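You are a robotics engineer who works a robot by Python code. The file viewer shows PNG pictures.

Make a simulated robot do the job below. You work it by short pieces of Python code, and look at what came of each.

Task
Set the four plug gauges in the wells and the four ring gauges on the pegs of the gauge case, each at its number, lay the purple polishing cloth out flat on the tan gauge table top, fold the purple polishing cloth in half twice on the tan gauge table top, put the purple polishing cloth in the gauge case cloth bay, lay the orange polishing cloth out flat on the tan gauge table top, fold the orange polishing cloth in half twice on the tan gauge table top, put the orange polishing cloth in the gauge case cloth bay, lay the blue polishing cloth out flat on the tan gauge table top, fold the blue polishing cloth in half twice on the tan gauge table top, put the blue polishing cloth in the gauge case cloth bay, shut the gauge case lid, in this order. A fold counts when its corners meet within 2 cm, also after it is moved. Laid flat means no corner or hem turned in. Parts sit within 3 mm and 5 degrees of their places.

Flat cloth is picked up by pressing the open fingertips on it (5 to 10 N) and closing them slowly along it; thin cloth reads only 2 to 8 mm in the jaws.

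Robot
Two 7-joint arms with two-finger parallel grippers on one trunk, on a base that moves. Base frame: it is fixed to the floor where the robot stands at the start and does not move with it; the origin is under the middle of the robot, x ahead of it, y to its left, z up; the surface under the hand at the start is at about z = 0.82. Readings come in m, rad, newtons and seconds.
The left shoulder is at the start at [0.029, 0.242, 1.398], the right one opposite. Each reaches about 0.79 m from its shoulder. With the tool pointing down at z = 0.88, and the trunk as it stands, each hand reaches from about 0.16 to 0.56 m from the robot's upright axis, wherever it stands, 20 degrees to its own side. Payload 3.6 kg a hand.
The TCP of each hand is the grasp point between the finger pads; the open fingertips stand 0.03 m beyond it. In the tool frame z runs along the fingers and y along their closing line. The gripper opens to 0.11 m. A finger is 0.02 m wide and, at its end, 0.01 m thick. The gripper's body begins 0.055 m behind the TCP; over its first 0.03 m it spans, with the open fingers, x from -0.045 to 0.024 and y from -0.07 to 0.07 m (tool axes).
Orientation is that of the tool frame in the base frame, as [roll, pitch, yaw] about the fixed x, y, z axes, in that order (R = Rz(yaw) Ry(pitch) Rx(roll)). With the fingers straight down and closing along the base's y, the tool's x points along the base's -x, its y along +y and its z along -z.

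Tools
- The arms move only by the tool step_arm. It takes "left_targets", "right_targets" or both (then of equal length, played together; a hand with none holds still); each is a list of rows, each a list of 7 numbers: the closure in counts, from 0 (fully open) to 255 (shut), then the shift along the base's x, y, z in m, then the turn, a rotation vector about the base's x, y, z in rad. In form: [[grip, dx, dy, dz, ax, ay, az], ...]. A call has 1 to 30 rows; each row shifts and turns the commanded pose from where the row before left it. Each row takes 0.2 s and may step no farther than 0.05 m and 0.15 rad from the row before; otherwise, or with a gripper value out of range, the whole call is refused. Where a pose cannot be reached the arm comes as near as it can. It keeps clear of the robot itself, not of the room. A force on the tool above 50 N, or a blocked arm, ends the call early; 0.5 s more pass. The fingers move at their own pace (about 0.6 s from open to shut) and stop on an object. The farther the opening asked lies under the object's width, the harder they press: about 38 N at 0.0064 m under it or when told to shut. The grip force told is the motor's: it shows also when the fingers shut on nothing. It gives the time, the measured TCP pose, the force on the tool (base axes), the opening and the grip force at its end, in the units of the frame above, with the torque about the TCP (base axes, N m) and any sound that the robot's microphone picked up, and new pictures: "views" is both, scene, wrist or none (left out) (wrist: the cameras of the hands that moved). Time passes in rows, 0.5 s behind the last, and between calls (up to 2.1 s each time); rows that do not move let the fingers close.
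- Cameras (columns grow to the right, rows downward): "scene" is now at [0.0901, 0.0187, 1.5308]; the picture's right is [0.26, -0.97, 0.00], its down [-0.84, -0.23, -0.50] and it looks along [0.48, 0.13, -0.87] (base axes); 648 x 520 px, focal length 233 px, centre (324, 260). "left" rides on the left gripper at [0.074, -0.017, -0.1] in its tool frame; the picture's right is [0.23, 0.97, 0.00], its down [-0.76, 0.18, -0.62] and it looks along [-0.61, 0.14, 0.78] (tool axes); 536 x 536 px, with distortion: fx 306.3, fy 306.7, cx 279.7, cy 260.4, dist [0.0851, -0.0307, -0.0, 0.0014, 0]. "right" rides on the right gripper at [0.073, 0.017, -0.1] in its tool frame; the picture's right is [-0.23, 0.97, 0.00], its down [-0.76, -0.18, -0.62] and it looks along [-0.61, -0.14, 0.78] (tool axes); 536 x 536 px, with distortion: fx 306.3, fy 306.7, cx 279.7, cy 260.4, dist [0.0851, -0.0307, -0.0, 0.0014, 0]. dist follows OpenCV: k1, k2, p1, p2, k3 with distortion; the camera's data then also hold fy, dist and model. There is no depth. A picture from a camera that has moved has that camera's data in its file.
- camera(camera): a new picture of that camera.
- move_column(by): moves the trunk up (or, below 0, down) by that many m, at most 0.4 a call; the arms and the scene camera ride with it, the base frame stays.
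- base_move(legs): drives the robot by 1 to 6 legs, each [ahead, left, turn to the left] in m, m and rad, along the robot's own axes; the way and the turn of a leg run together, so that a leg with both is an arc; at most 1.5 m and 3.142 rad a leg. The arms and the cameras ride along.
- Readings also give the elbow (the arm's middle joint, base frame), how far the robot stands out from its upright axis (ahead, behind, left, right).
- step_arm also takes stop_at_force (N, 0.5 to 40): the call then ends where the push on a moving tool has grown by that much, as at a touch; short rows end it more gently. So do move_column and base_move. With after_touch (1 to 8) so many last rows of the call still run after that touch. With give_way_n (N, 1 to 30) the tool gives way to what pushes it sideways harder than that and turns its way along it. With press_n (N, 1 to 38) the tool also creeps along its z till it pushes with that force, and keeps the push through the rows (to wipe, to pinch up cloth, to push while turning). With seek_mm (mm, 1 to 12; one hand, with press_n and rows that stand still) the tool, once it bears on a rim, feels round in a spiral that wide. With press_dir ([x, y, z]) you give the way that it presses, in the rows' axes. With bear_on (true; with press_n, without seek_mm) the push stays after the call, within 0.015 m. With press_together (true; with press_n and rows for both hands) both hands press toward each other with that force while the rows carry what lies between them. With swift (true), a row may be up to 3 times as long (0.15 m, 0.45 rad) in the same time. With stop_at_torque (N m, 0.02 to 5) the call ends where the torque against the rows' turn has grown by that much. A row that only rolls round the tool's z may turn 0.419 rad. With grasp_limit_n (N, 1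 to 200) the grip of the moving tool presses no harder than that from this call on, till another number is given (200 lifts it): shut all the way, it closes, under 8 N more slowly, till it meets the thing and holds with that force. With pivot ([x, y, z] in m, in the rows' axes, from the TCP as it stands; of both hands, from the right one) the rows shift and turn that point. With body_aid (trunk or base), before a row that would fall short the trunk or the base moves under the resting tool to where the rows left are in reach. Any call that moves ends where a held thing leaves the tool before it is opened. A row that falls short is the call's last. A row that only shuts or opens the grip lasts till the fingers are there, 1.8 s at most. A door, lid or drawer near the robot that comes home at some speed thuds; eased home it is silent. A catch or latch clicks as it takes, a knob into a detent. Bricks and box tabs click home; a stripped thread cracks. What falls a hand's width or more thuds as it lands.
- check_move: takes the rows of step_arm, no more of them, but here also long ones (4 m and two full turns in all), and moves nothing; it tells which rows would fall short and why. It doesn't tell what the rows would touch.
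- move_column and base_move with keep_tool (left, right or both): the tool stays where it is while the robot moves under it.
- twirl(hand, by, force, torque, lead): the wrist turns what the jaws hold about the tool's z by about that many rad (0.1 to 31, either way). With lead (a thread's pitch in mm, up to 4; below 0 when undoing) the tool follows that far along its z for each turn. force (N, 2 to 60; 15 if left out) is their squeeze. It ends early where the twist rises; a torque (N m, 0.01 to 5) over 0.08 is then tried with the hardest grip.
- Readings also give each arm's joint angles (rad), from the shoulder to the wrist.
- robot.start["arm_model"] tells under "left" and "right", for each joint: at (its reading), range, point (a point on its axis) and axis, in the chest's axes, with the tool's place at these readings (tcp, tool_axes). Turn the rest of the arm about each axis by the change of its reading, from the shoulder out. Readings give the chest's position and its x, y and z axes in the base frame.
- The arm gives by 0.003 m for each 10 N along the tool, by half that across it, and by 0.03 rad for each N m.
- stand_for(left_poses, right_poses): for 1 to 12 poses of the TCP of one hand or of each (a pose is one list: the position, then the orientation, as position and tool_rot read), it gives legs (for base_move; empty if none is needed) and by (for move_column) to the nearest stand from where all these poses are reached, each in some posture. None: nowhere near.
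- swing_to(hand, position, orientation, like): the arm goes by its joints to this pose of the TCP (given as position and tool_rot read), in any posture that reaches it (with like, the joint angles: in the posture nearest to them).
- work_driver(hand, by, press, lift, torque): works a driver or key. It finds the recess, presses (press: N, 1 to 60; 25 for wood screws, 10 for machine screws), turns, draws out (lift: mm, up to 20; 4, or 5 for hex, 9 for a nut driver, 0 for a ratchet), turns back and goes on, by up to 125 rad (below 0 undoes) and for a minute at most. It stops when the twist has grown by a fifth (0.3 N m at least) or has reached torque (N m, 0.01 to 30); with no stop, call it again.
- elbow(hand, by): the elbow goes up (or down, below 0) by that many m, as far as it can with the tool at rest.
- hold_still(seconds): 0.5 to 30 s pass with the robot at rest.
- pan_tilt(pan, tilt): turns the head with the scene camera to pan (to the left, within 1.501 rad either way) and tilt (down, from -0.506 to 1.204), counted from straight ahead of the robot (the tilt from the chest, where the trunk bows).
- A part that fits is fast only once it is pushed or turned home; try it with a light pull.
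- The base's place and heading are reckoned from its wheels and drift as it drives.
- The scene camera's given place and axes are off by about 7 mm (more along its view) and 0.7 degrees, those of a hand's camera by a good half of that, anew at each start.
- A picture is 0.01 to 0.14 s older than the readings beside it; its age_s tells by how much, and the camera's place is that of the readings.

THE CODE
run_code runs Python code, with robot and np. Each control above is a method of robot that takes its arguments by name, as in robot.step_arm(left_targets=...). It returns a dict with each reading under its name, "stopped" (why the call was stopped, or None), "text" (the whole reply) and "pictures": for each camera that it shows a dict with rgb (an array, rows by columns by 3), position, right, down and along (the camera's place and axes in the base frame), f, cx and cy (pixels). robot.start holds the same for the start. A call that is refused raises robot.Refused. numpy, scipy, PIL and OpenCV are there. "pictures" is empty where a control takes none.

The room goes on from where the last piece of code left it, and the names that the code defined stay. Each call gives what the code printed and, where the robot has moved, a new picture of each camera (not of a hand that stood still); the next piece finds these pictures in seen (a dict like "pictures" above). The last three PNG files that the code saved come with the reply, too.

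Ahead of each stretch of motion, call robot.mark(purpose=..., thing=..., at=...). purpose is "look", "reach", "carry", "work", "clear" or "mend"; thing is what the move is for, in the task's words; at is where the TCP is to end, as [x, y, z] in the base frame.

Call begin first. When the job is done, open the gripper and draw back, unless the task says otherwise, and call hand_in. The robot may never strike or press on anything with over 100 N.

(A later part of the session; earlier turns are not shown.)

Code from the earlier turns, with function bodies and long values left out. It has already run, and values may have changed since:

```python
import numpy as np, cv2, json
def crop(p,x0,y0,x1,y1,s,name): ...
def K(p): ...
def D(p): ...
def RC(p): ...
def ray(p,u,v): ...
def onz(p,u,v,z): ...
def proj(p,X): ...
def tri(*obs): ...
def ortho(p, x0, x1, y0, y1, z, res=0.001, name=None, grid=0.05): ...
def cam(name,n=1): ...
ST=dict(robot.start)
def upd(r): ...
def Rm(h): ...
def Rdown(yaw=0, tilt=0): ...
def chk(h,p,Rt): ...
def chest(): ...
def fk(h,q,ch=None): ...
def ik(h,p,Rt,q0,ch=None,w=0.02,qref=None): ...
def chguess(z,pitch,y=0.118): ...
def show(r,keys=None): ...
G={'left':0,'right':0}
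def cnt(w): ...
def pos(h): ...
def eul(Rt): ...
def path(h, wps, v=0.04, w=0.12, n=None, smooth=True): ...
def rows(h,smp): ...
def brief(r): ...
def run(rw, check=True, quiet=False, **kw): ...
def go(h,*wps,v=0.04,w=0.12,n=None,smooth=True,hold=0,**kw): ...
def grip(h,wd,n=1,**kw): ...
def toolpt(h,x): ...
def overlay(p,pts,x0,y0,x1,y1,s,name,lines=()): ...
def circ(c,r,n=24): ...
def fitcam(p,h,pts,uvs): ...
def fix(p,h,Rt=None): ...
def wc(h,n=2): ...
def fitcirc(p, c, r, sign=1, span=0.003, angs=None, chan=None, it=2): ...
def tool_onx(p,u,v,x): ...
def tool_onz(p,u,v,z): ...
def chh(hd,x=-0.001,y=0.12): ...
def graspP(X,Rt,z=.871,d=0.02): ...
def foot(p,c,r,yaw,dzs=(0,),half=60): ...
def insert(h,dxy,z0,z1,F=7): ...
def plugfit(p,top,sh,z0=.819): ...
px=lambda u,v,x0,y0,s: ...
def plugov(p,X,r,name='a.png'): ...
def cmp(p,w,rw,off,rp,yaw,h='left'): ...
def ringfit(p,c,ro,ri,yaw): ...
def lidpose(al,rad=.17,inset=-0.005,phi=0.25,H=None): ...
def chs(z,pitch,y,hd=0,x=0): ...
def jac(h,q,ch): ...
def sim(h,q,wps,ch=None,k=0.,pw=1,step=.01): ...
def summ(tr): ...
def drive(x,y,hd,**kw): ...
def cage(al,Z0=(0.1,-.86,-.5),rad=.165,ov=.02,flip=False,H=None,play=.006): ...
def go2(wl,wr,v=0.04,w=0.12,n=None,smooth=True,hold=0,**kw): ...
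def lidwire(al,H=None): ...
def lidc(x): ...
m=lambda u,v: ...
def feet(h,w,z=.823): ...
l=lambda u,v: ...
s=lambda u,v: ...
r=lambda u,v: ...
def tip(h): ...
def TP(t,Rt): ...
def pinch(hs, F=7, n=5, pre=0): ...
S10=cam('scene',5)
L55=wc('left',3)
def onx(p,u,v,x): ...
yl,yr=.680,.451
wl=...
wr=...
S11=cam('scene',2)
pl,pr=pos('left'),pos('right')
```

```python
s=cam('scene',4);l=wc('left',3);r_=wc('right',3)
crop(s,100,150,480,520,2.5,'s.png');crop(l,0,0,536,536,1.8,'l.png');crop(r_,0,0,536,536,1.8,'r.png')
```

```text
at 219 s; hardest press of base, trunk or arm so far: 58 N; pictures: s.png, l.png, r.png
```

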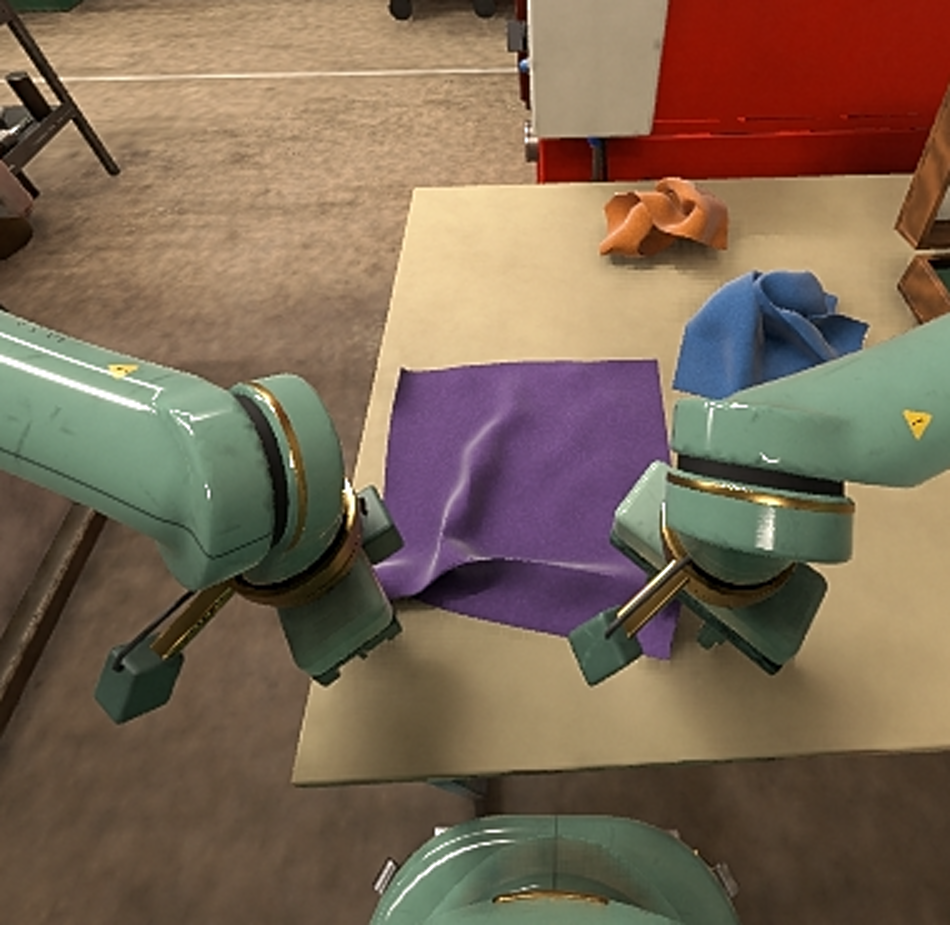

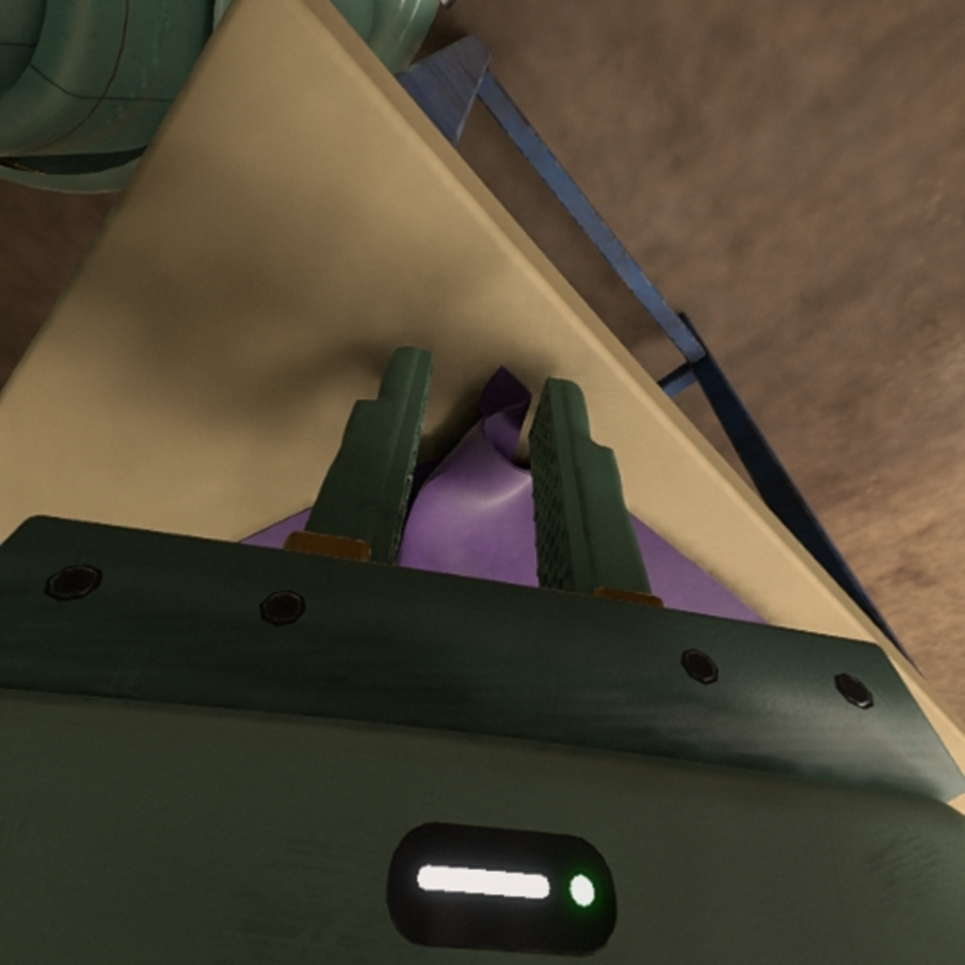

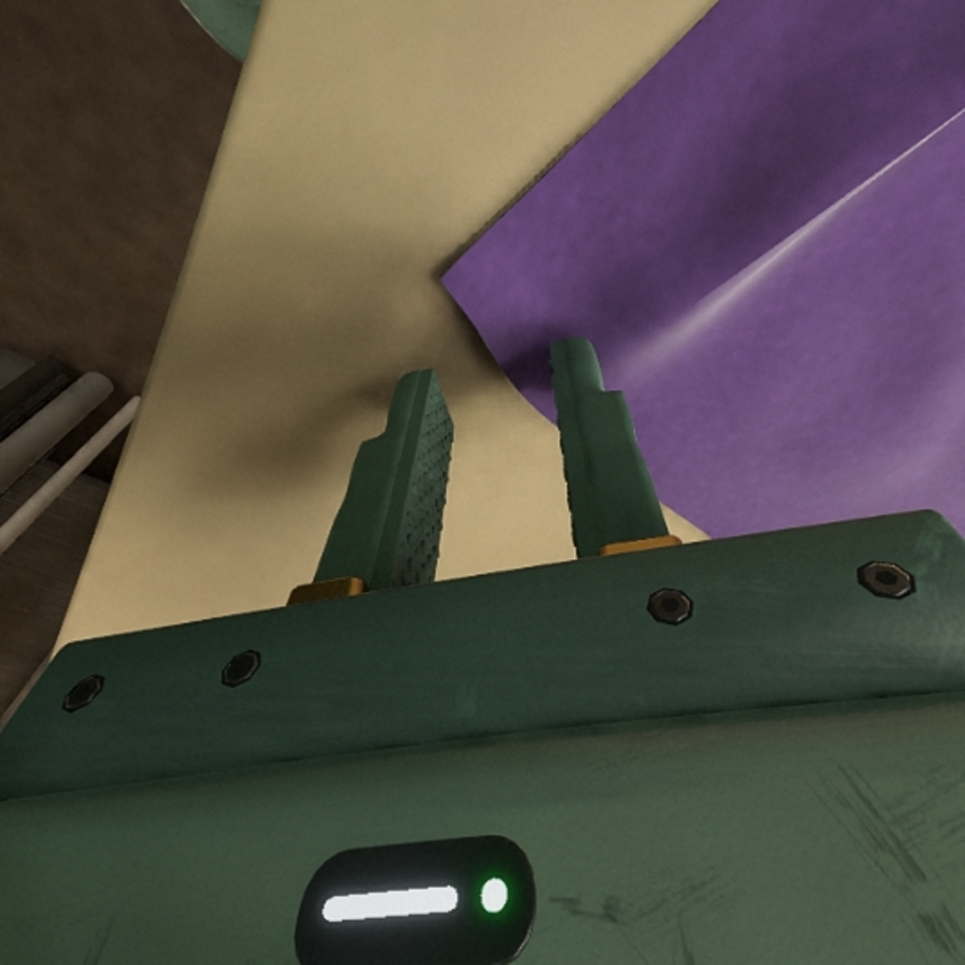

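```python
l=wc('left',6)
crop(l,210,180,350,330,6.5,'l.png')
ortho(s,0.15,0.6,0.35,0.78,0.823,0.0005,'o.png')
print(l['position'])
```

```text
[0.1927 0.729  0.9608]
at 219 s; hardest press of base, trunk or arm so far: 58 N; pictures: l.png, o.png
```

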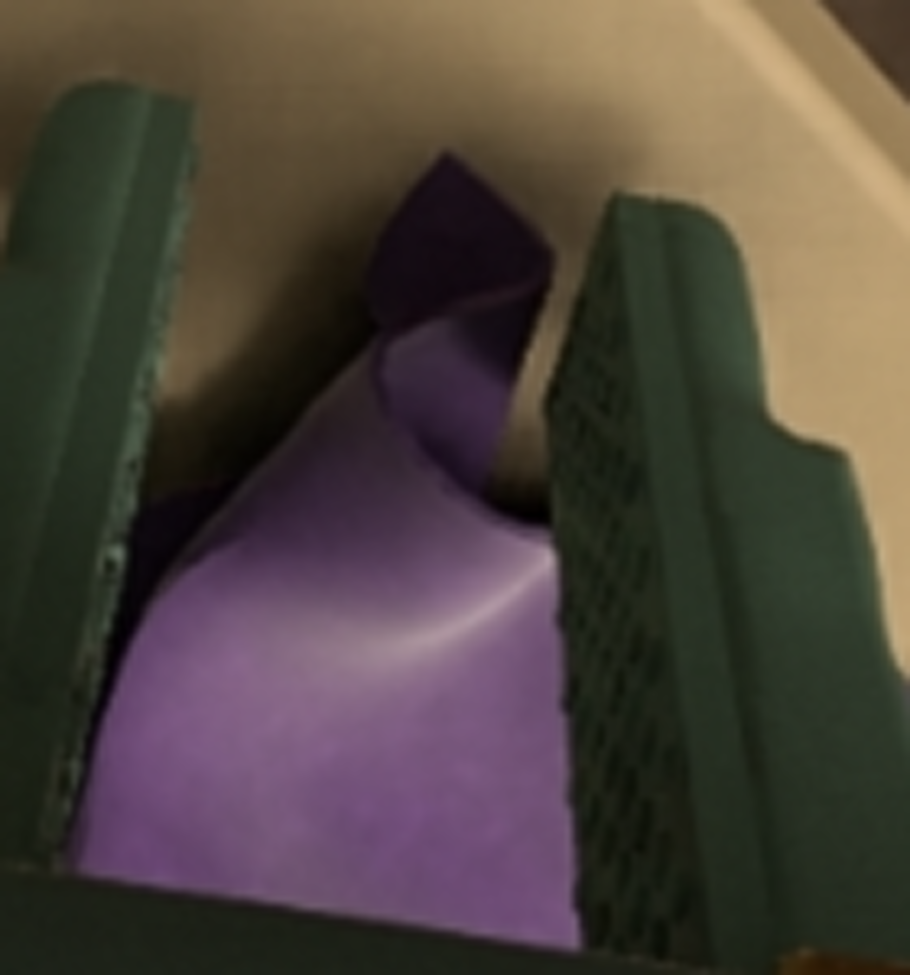

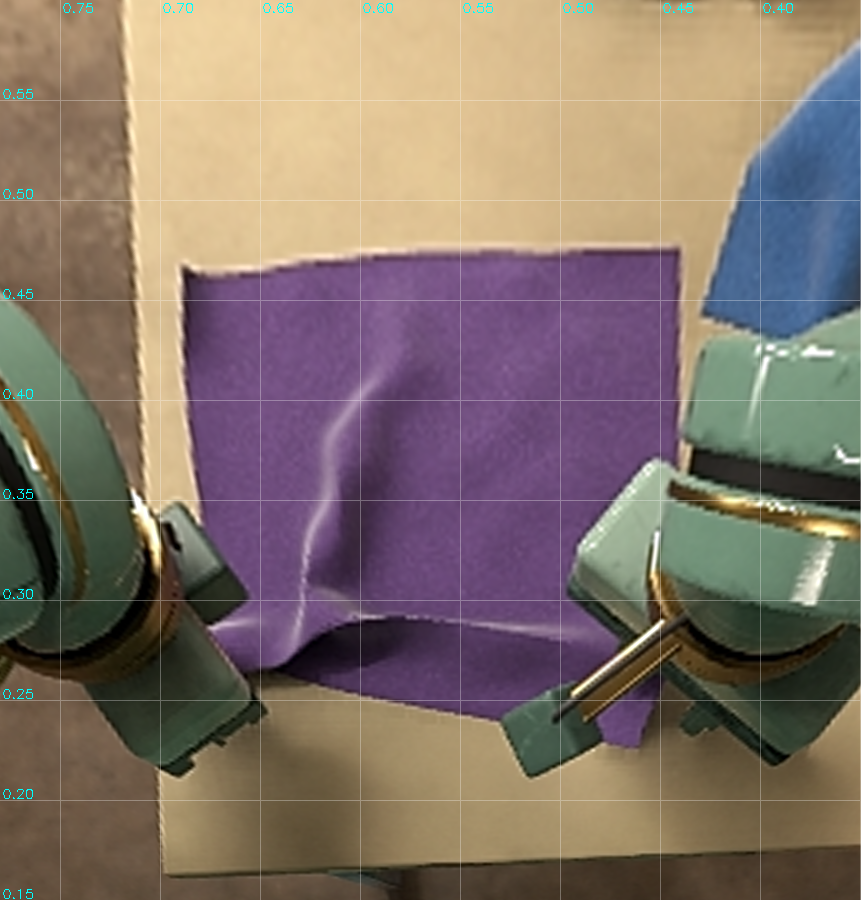

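```python
robot.mark(purpose='clear',thing='purple polishing cloth',at=[0.25,0.672,0.93])
r=upd(robot.move_column(by=0.07));brief(r);print(ST['chest position'])
s=cam('scene',4);l=wc('left',4)
ortho(s,0.15,0.6,0.35,0.78,0.823,0.0005,'o.png');crop(l,150,150,420,400,3.6,'l.png')
```

```text
t 220.8
 left p [0.2508, 0.672, 0.9289] rot [-3.141, 0.002, 2.199] F [0.4, 0.1, -0.2] w 0.0299 gf 0.1 elbow [0.28 0.94 1.22] q [ 1.8  0.6 -2.   2.4  1.7 -1.5  1.3]
 right p [0.2502, 0.4431, 0.9292] rot [-3.14, 0.008, 2.44] F [0.7, 0.3, 0.4] w 0.0299 gf 0.0 elbow [0.31 0.17 1.21] q [ 1.7  0.5 -1.9  2.3 -2.3  1.6 -1. ]
[-0.0017, 0.5352, 1.2124]
at 221 s; hardest press of base, trunk or arm so far: 58 N; pictures: scene, right, left, o.png, l.png
```

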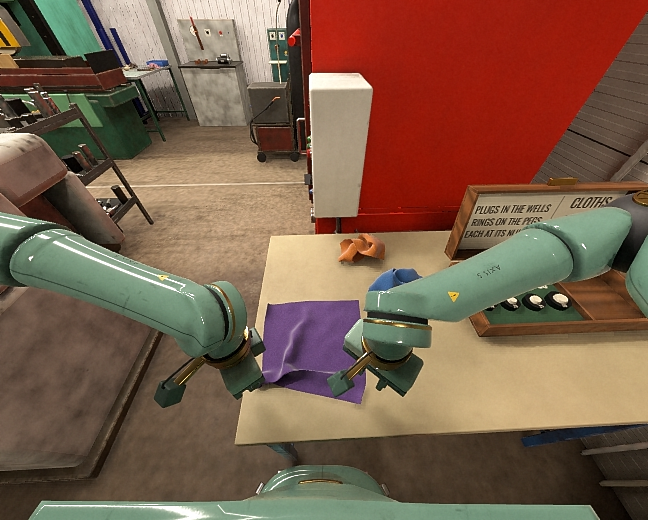

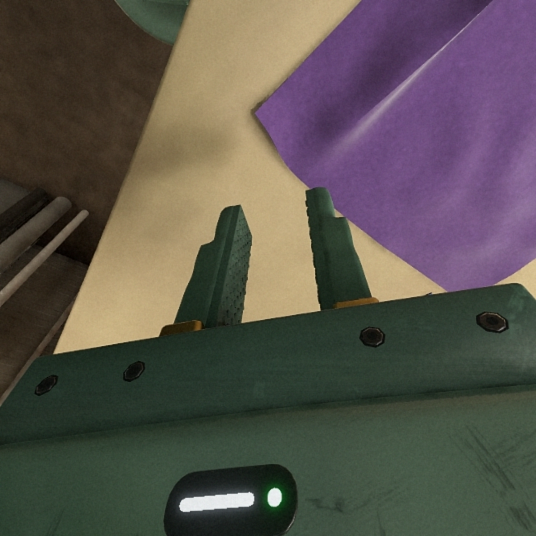

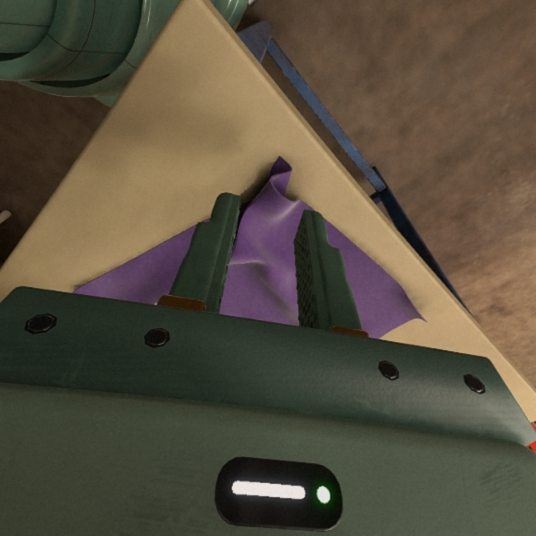

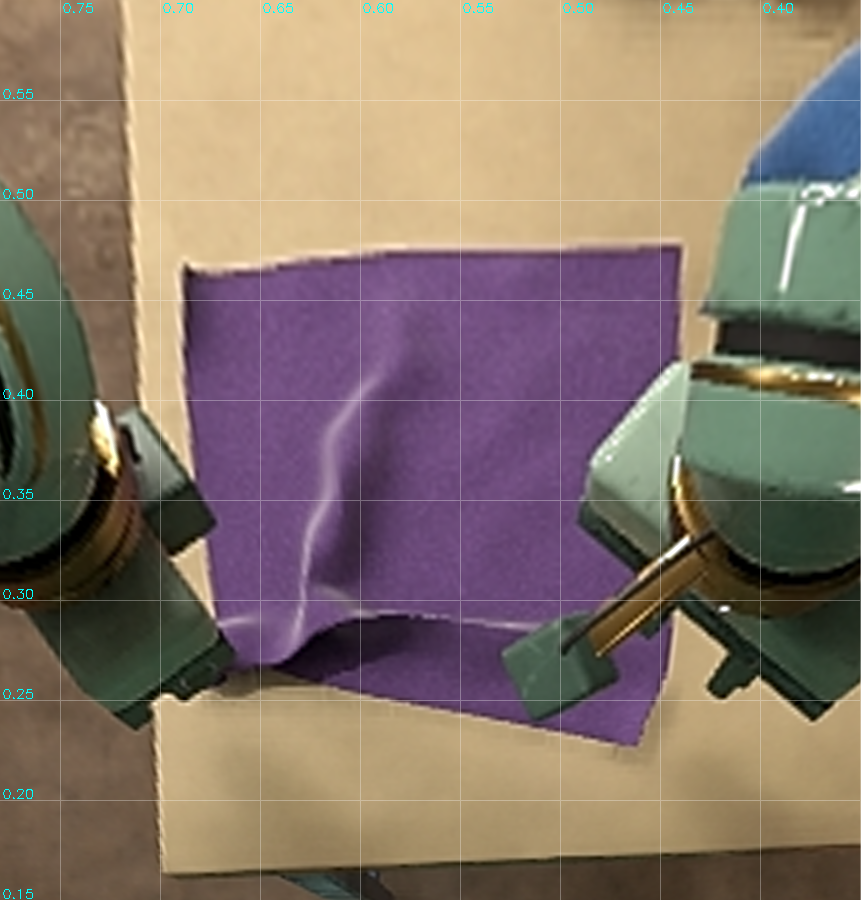

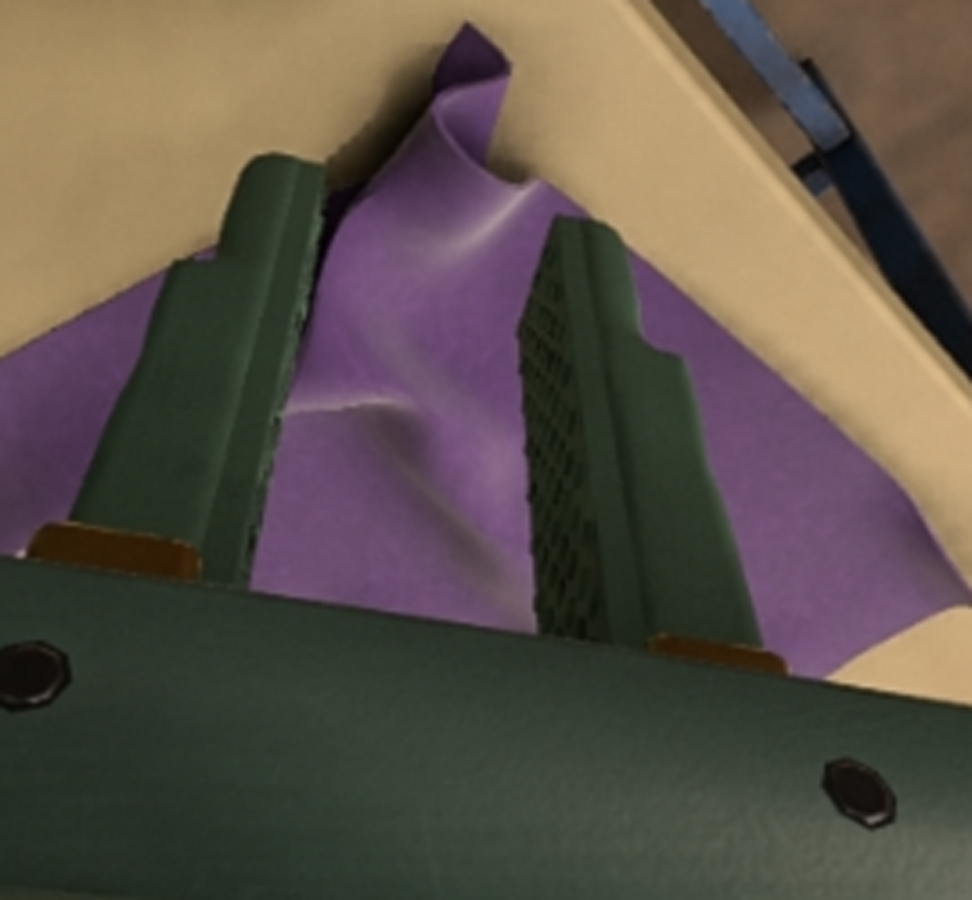

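```python
l0=dict(l);l0['position']=np.array([0.1927,0.729,0.9608])
A={'tip':((447,152),(468,22)),'v2':((553,260),(512,70)),'loop':((378,345),(435,108)),'v1':((368,290),(433,75)),'hemL':((555,535),(525,186))}
for k,(a,b) in A.items():
    ua=px(*a,210,180,6.5);ub=px(*b,150,150,3.6)
    print(k,tri((l0,*ua),(l,*ub)))
print(l['position'])
ortho(l,0.2,0.36,0.58,0.73,0.825,0.0002,'o.png',0.02)
crop(s,240,340,340,410,9,'s.png')
```

```text
tip (array([0.2554, 0.6751, 0.8059]), [0.0008, 0.0008])
v2 (array([0.2679, 0.6764, 0.8093]), [0.0007, 0.0007])
loop (array([0.2623, 0.6605, 0.8135]), [0.0005, 0.0005])
v1 (array([0.2549, 0.6667, 0.82  ]), [0.0007, 0.0007])
hemL (array([0.2816, 0.6662, 0.8268]), [0.002, 0.002])
[0.1943 0.7288 1.0298]
at 221 s; hardest press of base, trunk or arm so far: 58 N; pictures: o.png, s.png
```

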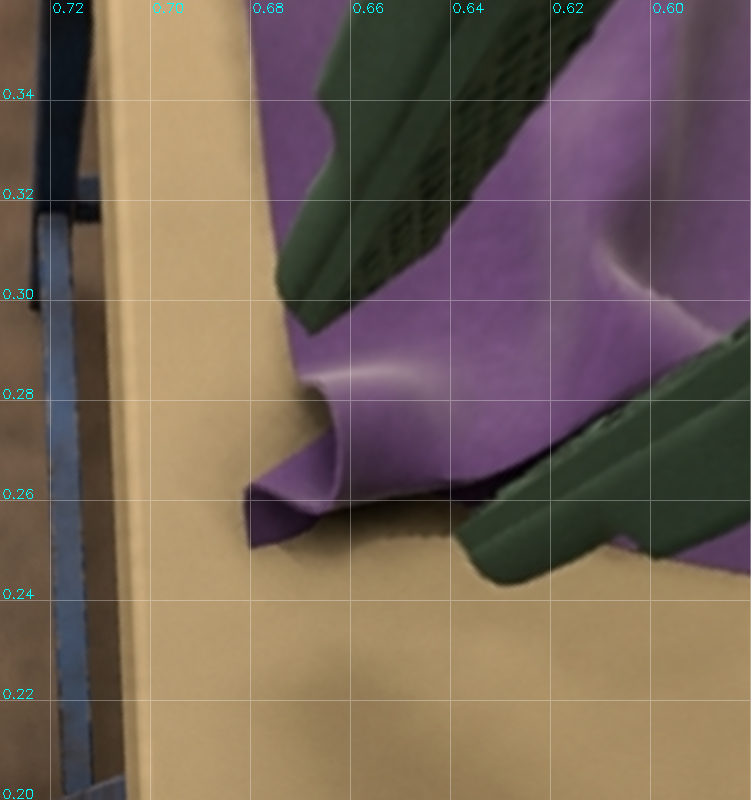

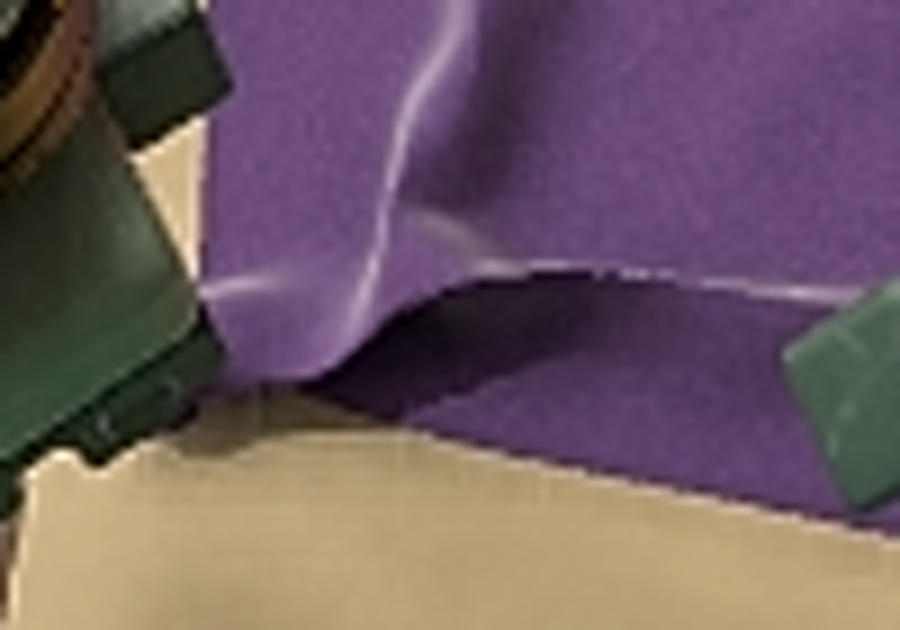

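```python
robot.mark(purpose='reach',thing='purple polishing cloth',at=[0.255,0.665,0.885])
r=go('left',([0.255,0.660,0.885],Rdown(-1.6),0.06),v=0.03)
l2=wc('left',6);crop(l2,170,130,400,330,4.2,'l.png');print(l2['position'])
```

```text
t 222.8
 left p [0.2542, 0.6601, 0.8864] rot [3.141, -0.004, 1.534] F [0.3, 0.5, 0.4] w 0.0608 gf 0.0 elbow [0.29 0.93 1.18] q [ 1.6  0.6 -2.   2.3  1.6 -1.5  0.6]
 right p [0.2497, 0.443, 0.9302] rot [3.142, 0.008, 2.44] F [0.2, 0.2, 0.3] w 0.0299 gf 0.1 elbow [0.31 0.17 1.21] q [ 1.7  0.5 -1.9  2.3 -2.3  1.6 -1. ]
 >> left joints allow a turn about the tool's z of: [3.665, -2.269]
[0.2442 0.7395 0.9876]
at 223 s; hardest press of base, trunk or arm so far: 58 N; pictures: scene, left, l.png
```

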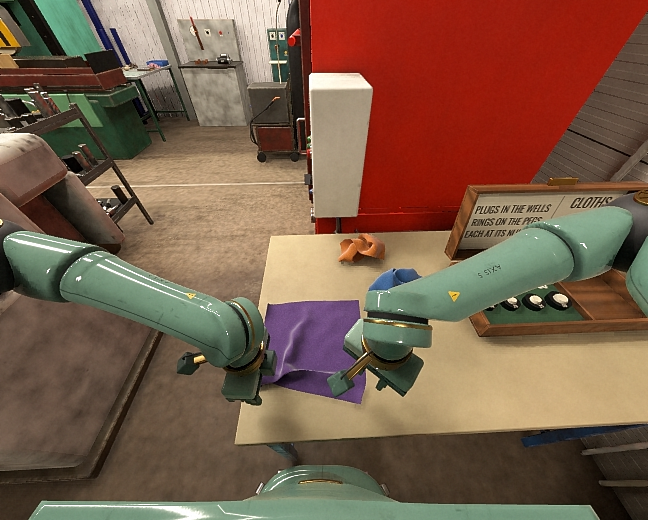

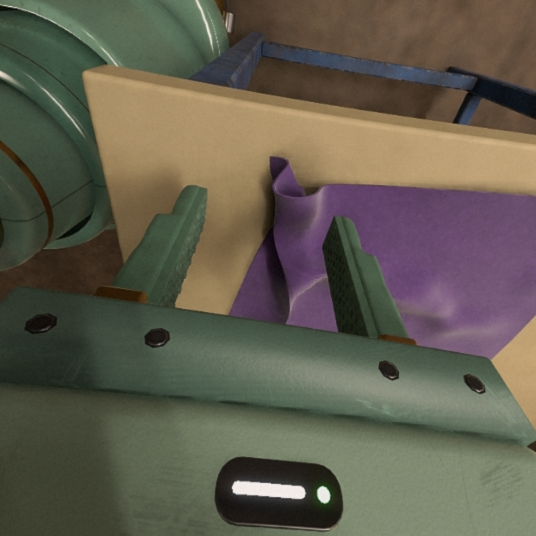

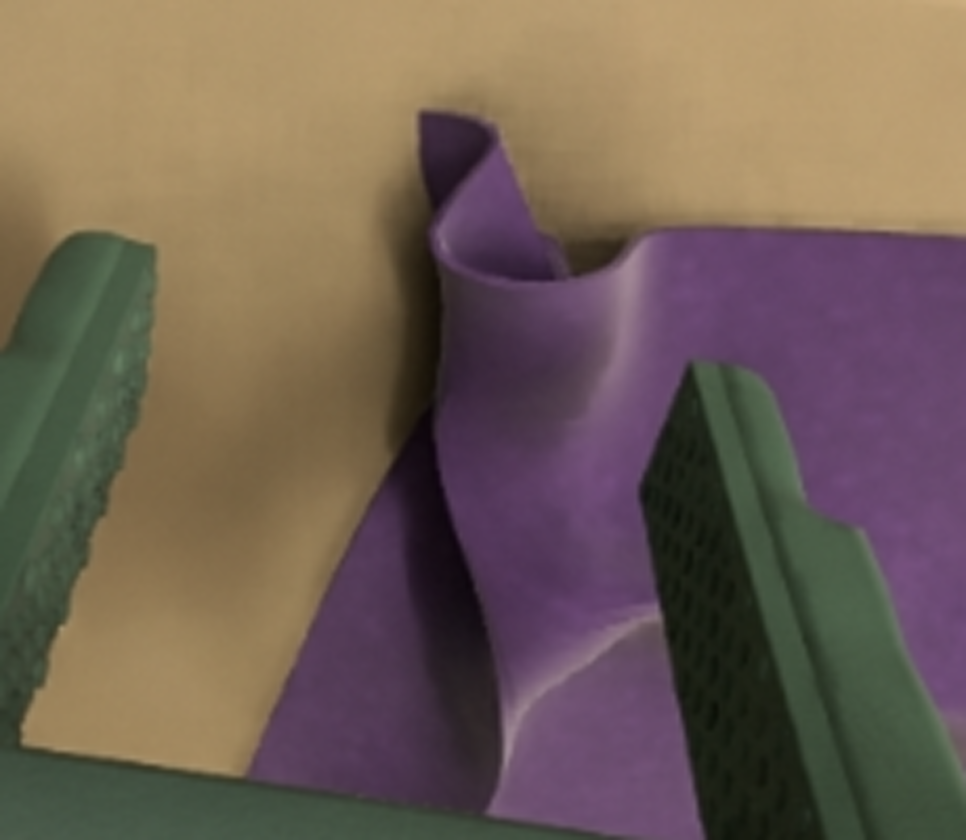

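```python
B={'tip':(420,111),'v2':(497,130),'loop':(434,238),'hemL':(648,233)}
for k,c in B.items():
    a,b=A[k];ua=px(*a,210,180,6.5);ub=px(*b,150,150,3.6);uc=px(*c,170,130,4.2)
    print(k,tri((l0,*ua),(l,*ub),(l2,*uc)))
for c in [(555,240),(430,408),(250,775)]:
    print(c,onz(l2,*px(*c,170,130,4.2),0.822))
s=cam('scene',4)
ortho(l2,0.2,0.36,0.58,0.73,0.825,0.0002,'o.png',0.02)
r_=wc('right',4);ortho(r_,0.17,0.36,0.40,0.60,0.823,0.00025,'r.png',0.02)
```

```text
tip (array([0.2514, 0.6784, 0.8169]), [0.001, 0.0014, 0.0005])
v2 (array([0.2615, 0.6807, 0.8241]), [0.0011, 0.0018, 0.0007])
loop (array([0.256 , 0.6665, 0.8285]), [0.0011, 0.002, 0.0009])
hemL (array([0.2847, 0.6656, 0.8205]), [0.0037, 0.0009, 0.0034])
(555, 240) [0.2719 0.6666 0.822 ]
(430, 408) [0.2598 0.6369 0.822 ]
(250, 775) [0.2408 0.5501 0.822 ]
at 223 s; hardest press of base, trunk or arm so far: 58 N; pictures: o.png, r.png
```

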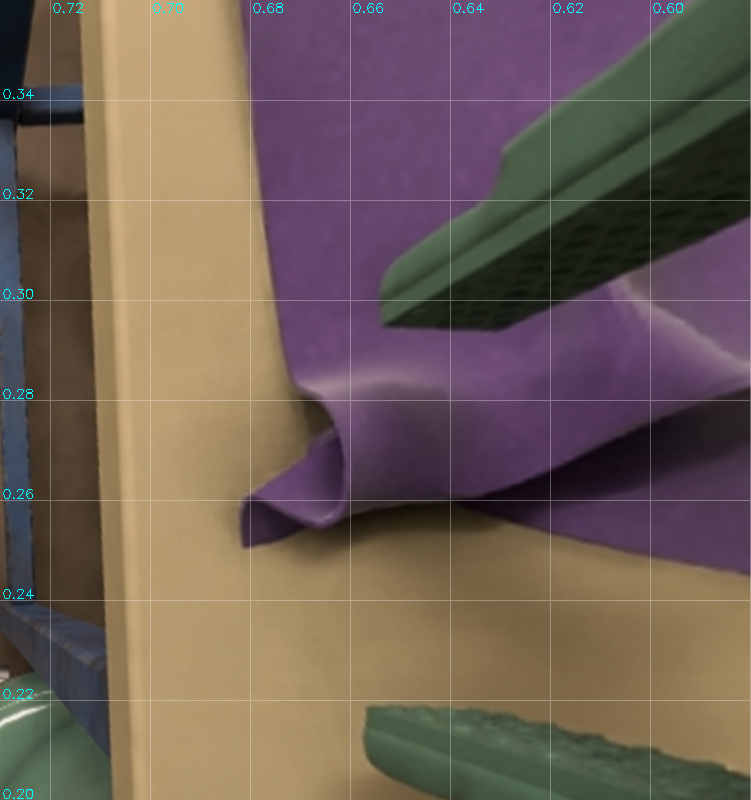

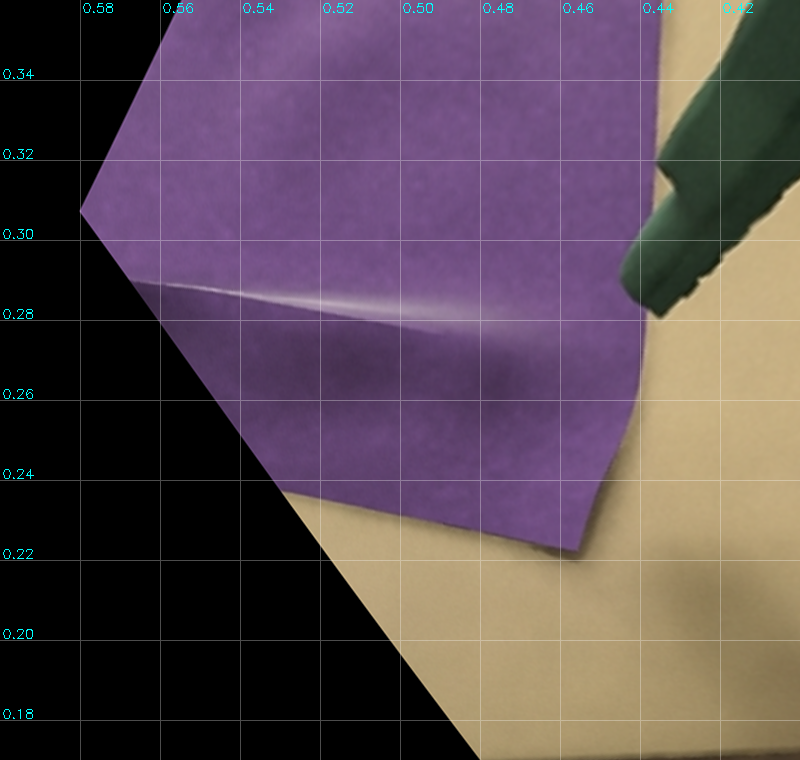

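```python
robot.mark(purpose='reach',thing='purple polishing cloth',at=[0.2475,0.680,0.857])
r=go2([([0.2465,0.680,0.872],Rdown(-1.6),0.0),([0.2475,0.680,0.857],Rdown(-1.6),0.0)],[([0.238,0.464,0.885],Rdown(-0.7),0.0),([0.236,0.465,0.857],Rdown(-0.7),0.0)],v=0.025)
l2=wc('left',3);crop(l2,170,130,400,330,4.2,'l.png')
```

```text
t 224.3
 left p [0.2473, 0.6805, 0.8573] rot [3.133, 0.004, 1.545] F [-0.1, 0.3, 0.4] w 0.0000 gf 29.1 elbow [0.28 0.95 1.16] q [ 1.6  0.7 -2.1  2.3  1.5 -1.4  0.6]
 right p [0.2365, 0.4651, 0.8563] rot [-3.139, -0.002, 2.441] F [0.3, 0.2, 0.3] w 0.0000 gf 29.5 elbow [0.31 0.21 1.15] q [ 1.5  0.4 -2.   2.2 -2.4  1.5 -0.9]
 >> left joints allow a turn about the tool's z of: [3.665, -2.269]
 >> right joints allow a turn about the tool's z of: [4.363, -2.618]
at 224 s; hardest press of base, trunk or arm so far: 58 N; pictures: scene, right, left, l.png
```

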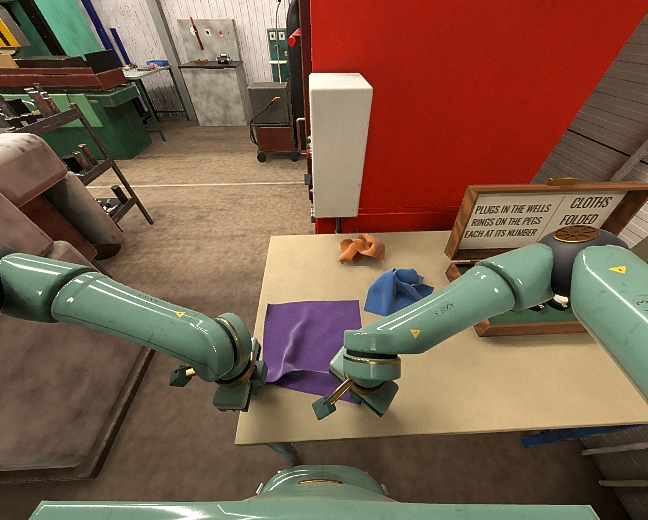

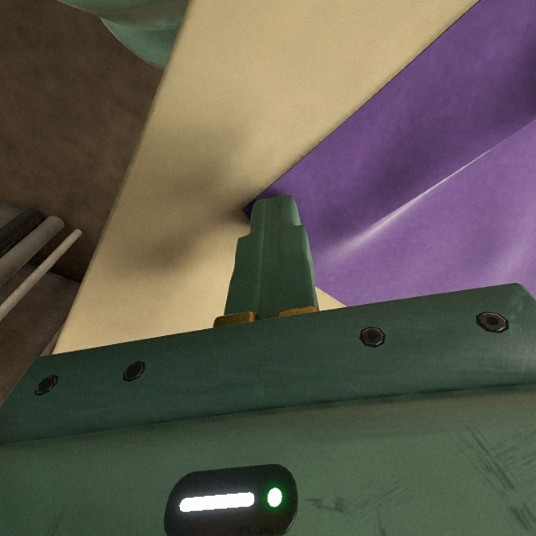

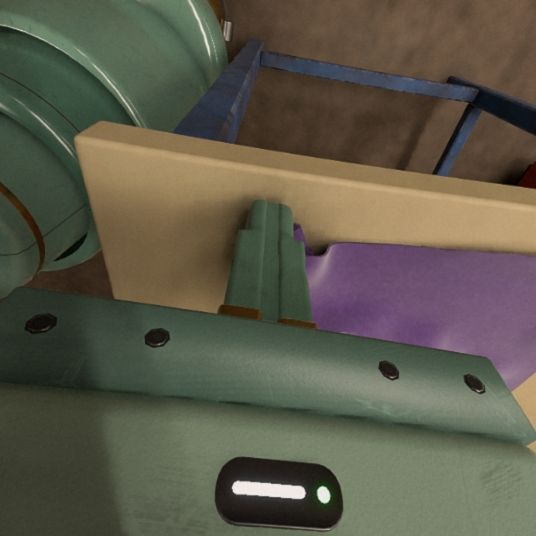

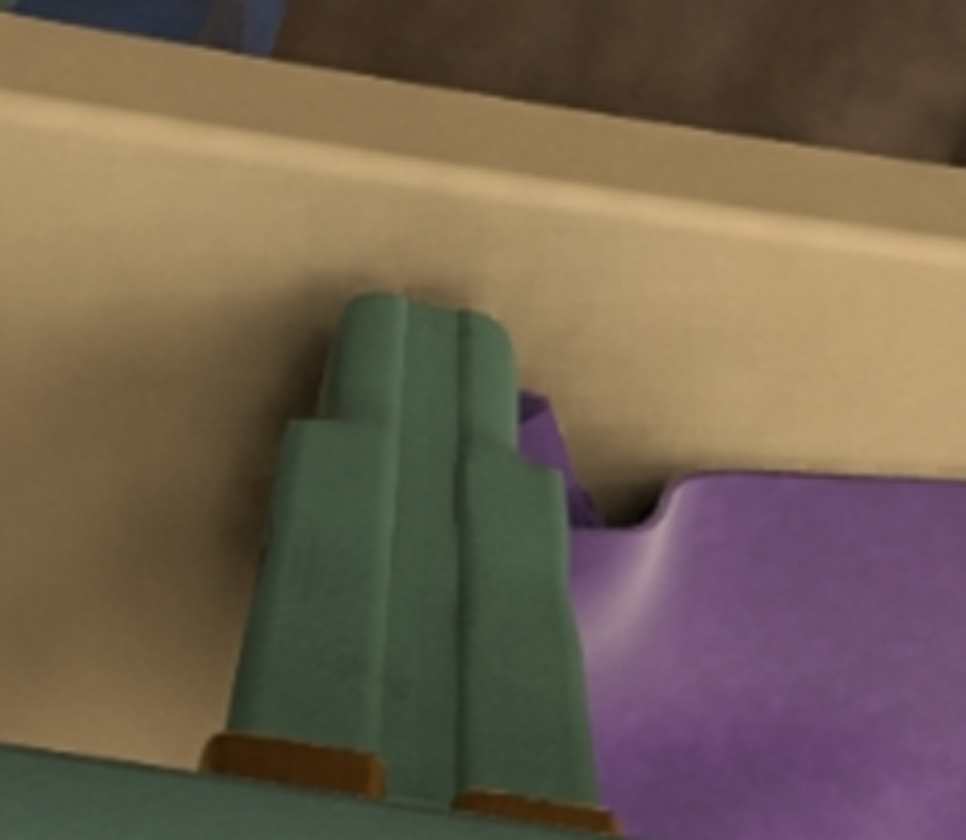

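```python
def wipe(d,F=4,pre=3,n=5,post=0):
    # d: hand -> (dx,dy)
    wts=np.sin(np.linspace(0,np.pi,n+2)[1:-1]);wts/=wts.sum()
    return run({h:[[G[h],0,0,0,0,0,0]]*pre+[[G[h],float(v[0]*w_),float(v[1]*w_),0,0,0,0] for w_ in wts]+[[G[h],0,0,0,0,0,0]]*post for h,v in d.items()},press_n=F)
robot.mark(purpose='work',thing='purple polishing cloth',at=[0.209,0.683,0.853])
r=wipe({'left':(-0.038,0.003),'right':(-0.002,-0.02)})
l2=wc('left',3);crop(l2,170,130,400,330,4.2,'l.png')
s=cam('scene',4);ortho(s,0.15,0.6,0.35,0.78,0.823,0.0005,'o.png')
```

```text
t 226.3
 left p [0.2091, 0.6825, 0.8527] rot [3.129, 0.007, 1.545] F [0.9, -0.3, 3.9] w 0.0000 gf 30.1 elbow [0.27 0.95 1.15] q [ 1.5  0.7 -2.1  2.4  1.4 -1.5  0.7]
 right p [0.2344, 0.4456, 0.8526] rot [3.14, -0.002, 2.44] F [0.1, 1.3, 3.7] w 0.0000 gf 30.0 elbow [0.3  0.19 1.15] q [ 1.5  0.4 -2.1  2.2 -2.5  1.5 -0.9]
 >> left joints allow a turn about the tool's z of: [3.84, -2.269]
 >> right joints allow a turn about the tool's z of: [4.363, -2.618]
at 226 s; hardest press of base, trunk or arm so far: 58 N; pictures: scene, right, left, l.png, o.png
```

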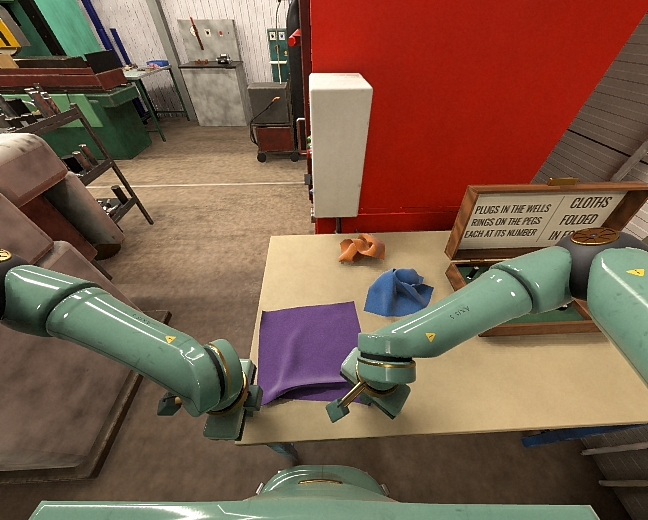

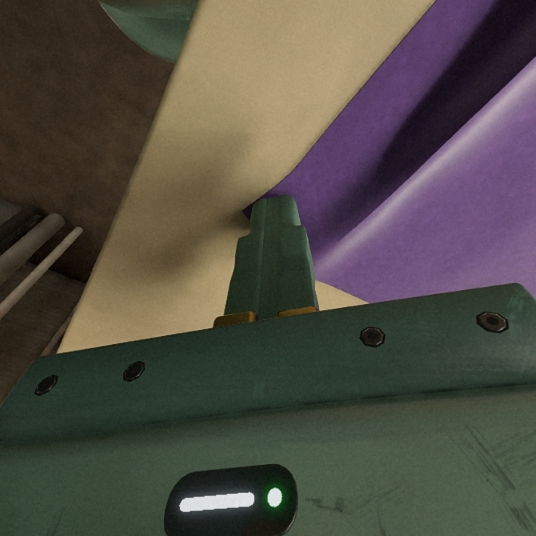

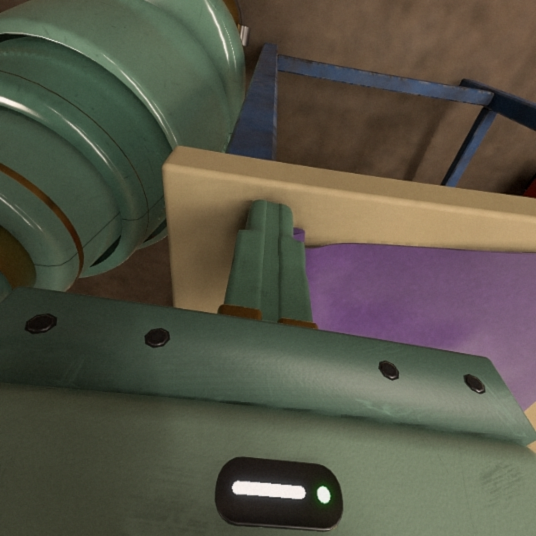

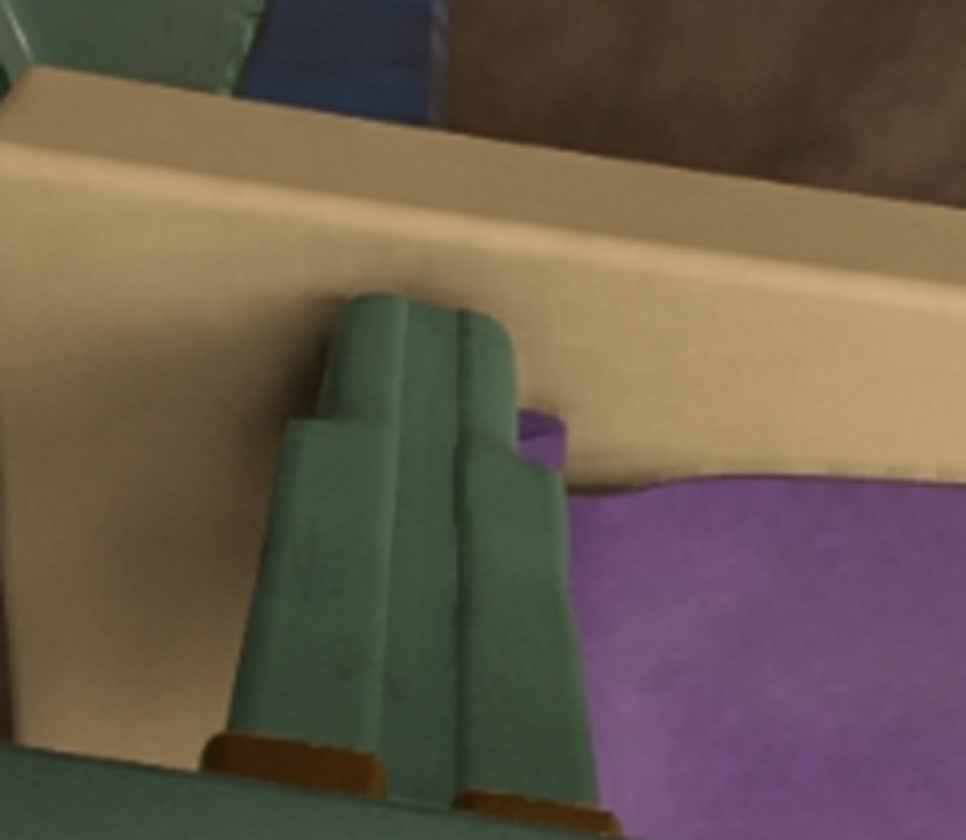

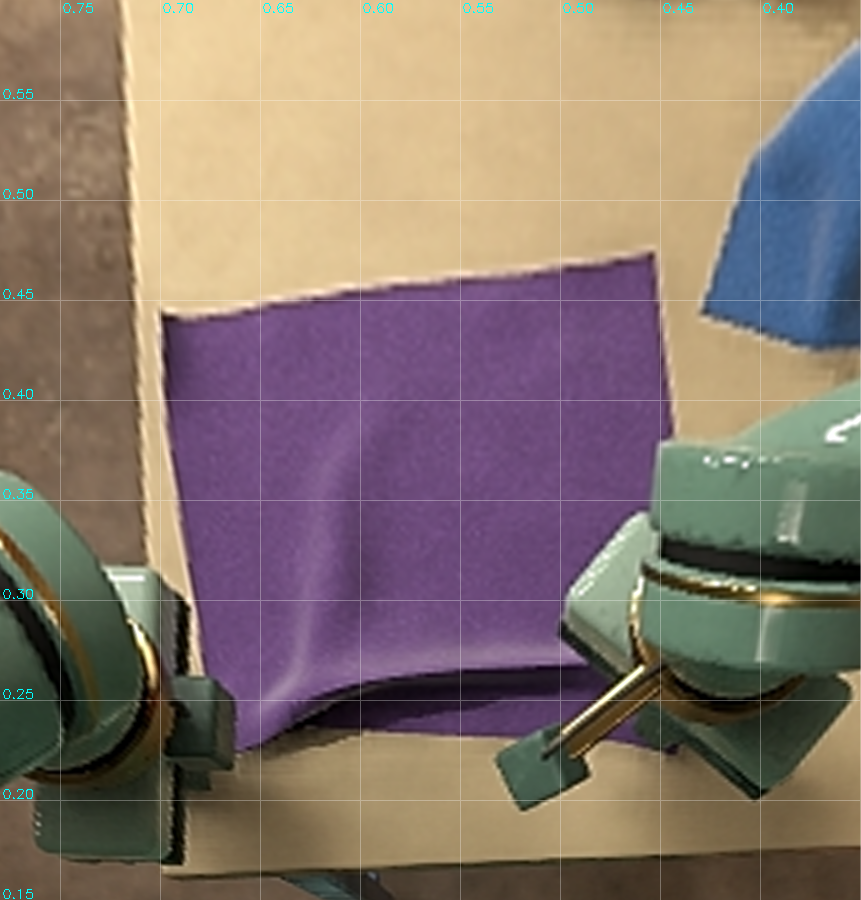

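```python
robot.mark(purpose='reach',thing='purple polishing cloth',at=[0.405,0.64,0.858])
r=go('right',([0.238,0.447,0.885],Rdown(-0.6),0.0),([0.39,0.60,0.90],Rdown(0.15),0.0),([0.405,0.64,0.875],Rdown(0.2),0.0),([0.405,0.64,0.857],Rdown(0.2),0.0),v=0.04)
robot.mark(purpose='work',thing='purple polishing cloth',at=[0.44,0.632,0.853])
r=wipe({'right':(0.032,-0.008)},F=4)
l2=wc('left',3);crop(l2,170,130,400,330,4.2,'l.png')
s=cam('scene',4);ortho(s,0.15,0.6,0.35,0.78,0.823,0.0005,'o.png')
```

```text
t 229.0
 left p [0.209, 0.6827, 0.8528] rot [3.131, 0.007, 1.545] F [0.2, -0.2, 3.3] w 0.0000 gf 29.1 elbow [0.27 0.95 1.15] q [ 1.5  0.7 -2.1  2.4  1.4 -1.5  0.7]
 right p [0.4043, 0.6399, 0.8559] rot [-3.138, -0.007, -2.944] F [0.1, 0.5, 0.2] w 0.0000 gf 29.2 elbow [0.31 0.39 1.16] q [ 1.6 -0.2 -2.   1.1 -1.9  1.4 -2.4]
 >> right joints allow a turn about the tool's z of: [5.76, -0.524]
t 231.0
 left p [0.2091, 0.6823, 0.8528] rot [3.133, 0.009, 1.544] F [2.1, 0.7, 3.8] w 0.0000 gf 29.6 elbow [0.27 0.95 1.15] q [ 1.5  0.7 -2.1  2.4  1.4 -1.5  0.7]
 right p [0.4358, 0.632, 0.8545] rot [-3.142, -0.007, -2.944] F [-2.3, 0.9, 3.7] w 0.0000 gf 29.3 elbow [0.31 0.4  1.15] q [ 1.6 -0.3 -2.   0.9 -1.8  1.4 -2.6]
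 >> right joints allow a turn about the tool's z of: [5.76, -0.349]
at 231 s; hardest press of base, trunk or arm so far: 58 N; pictures: scene, right, l.png, o.png
```

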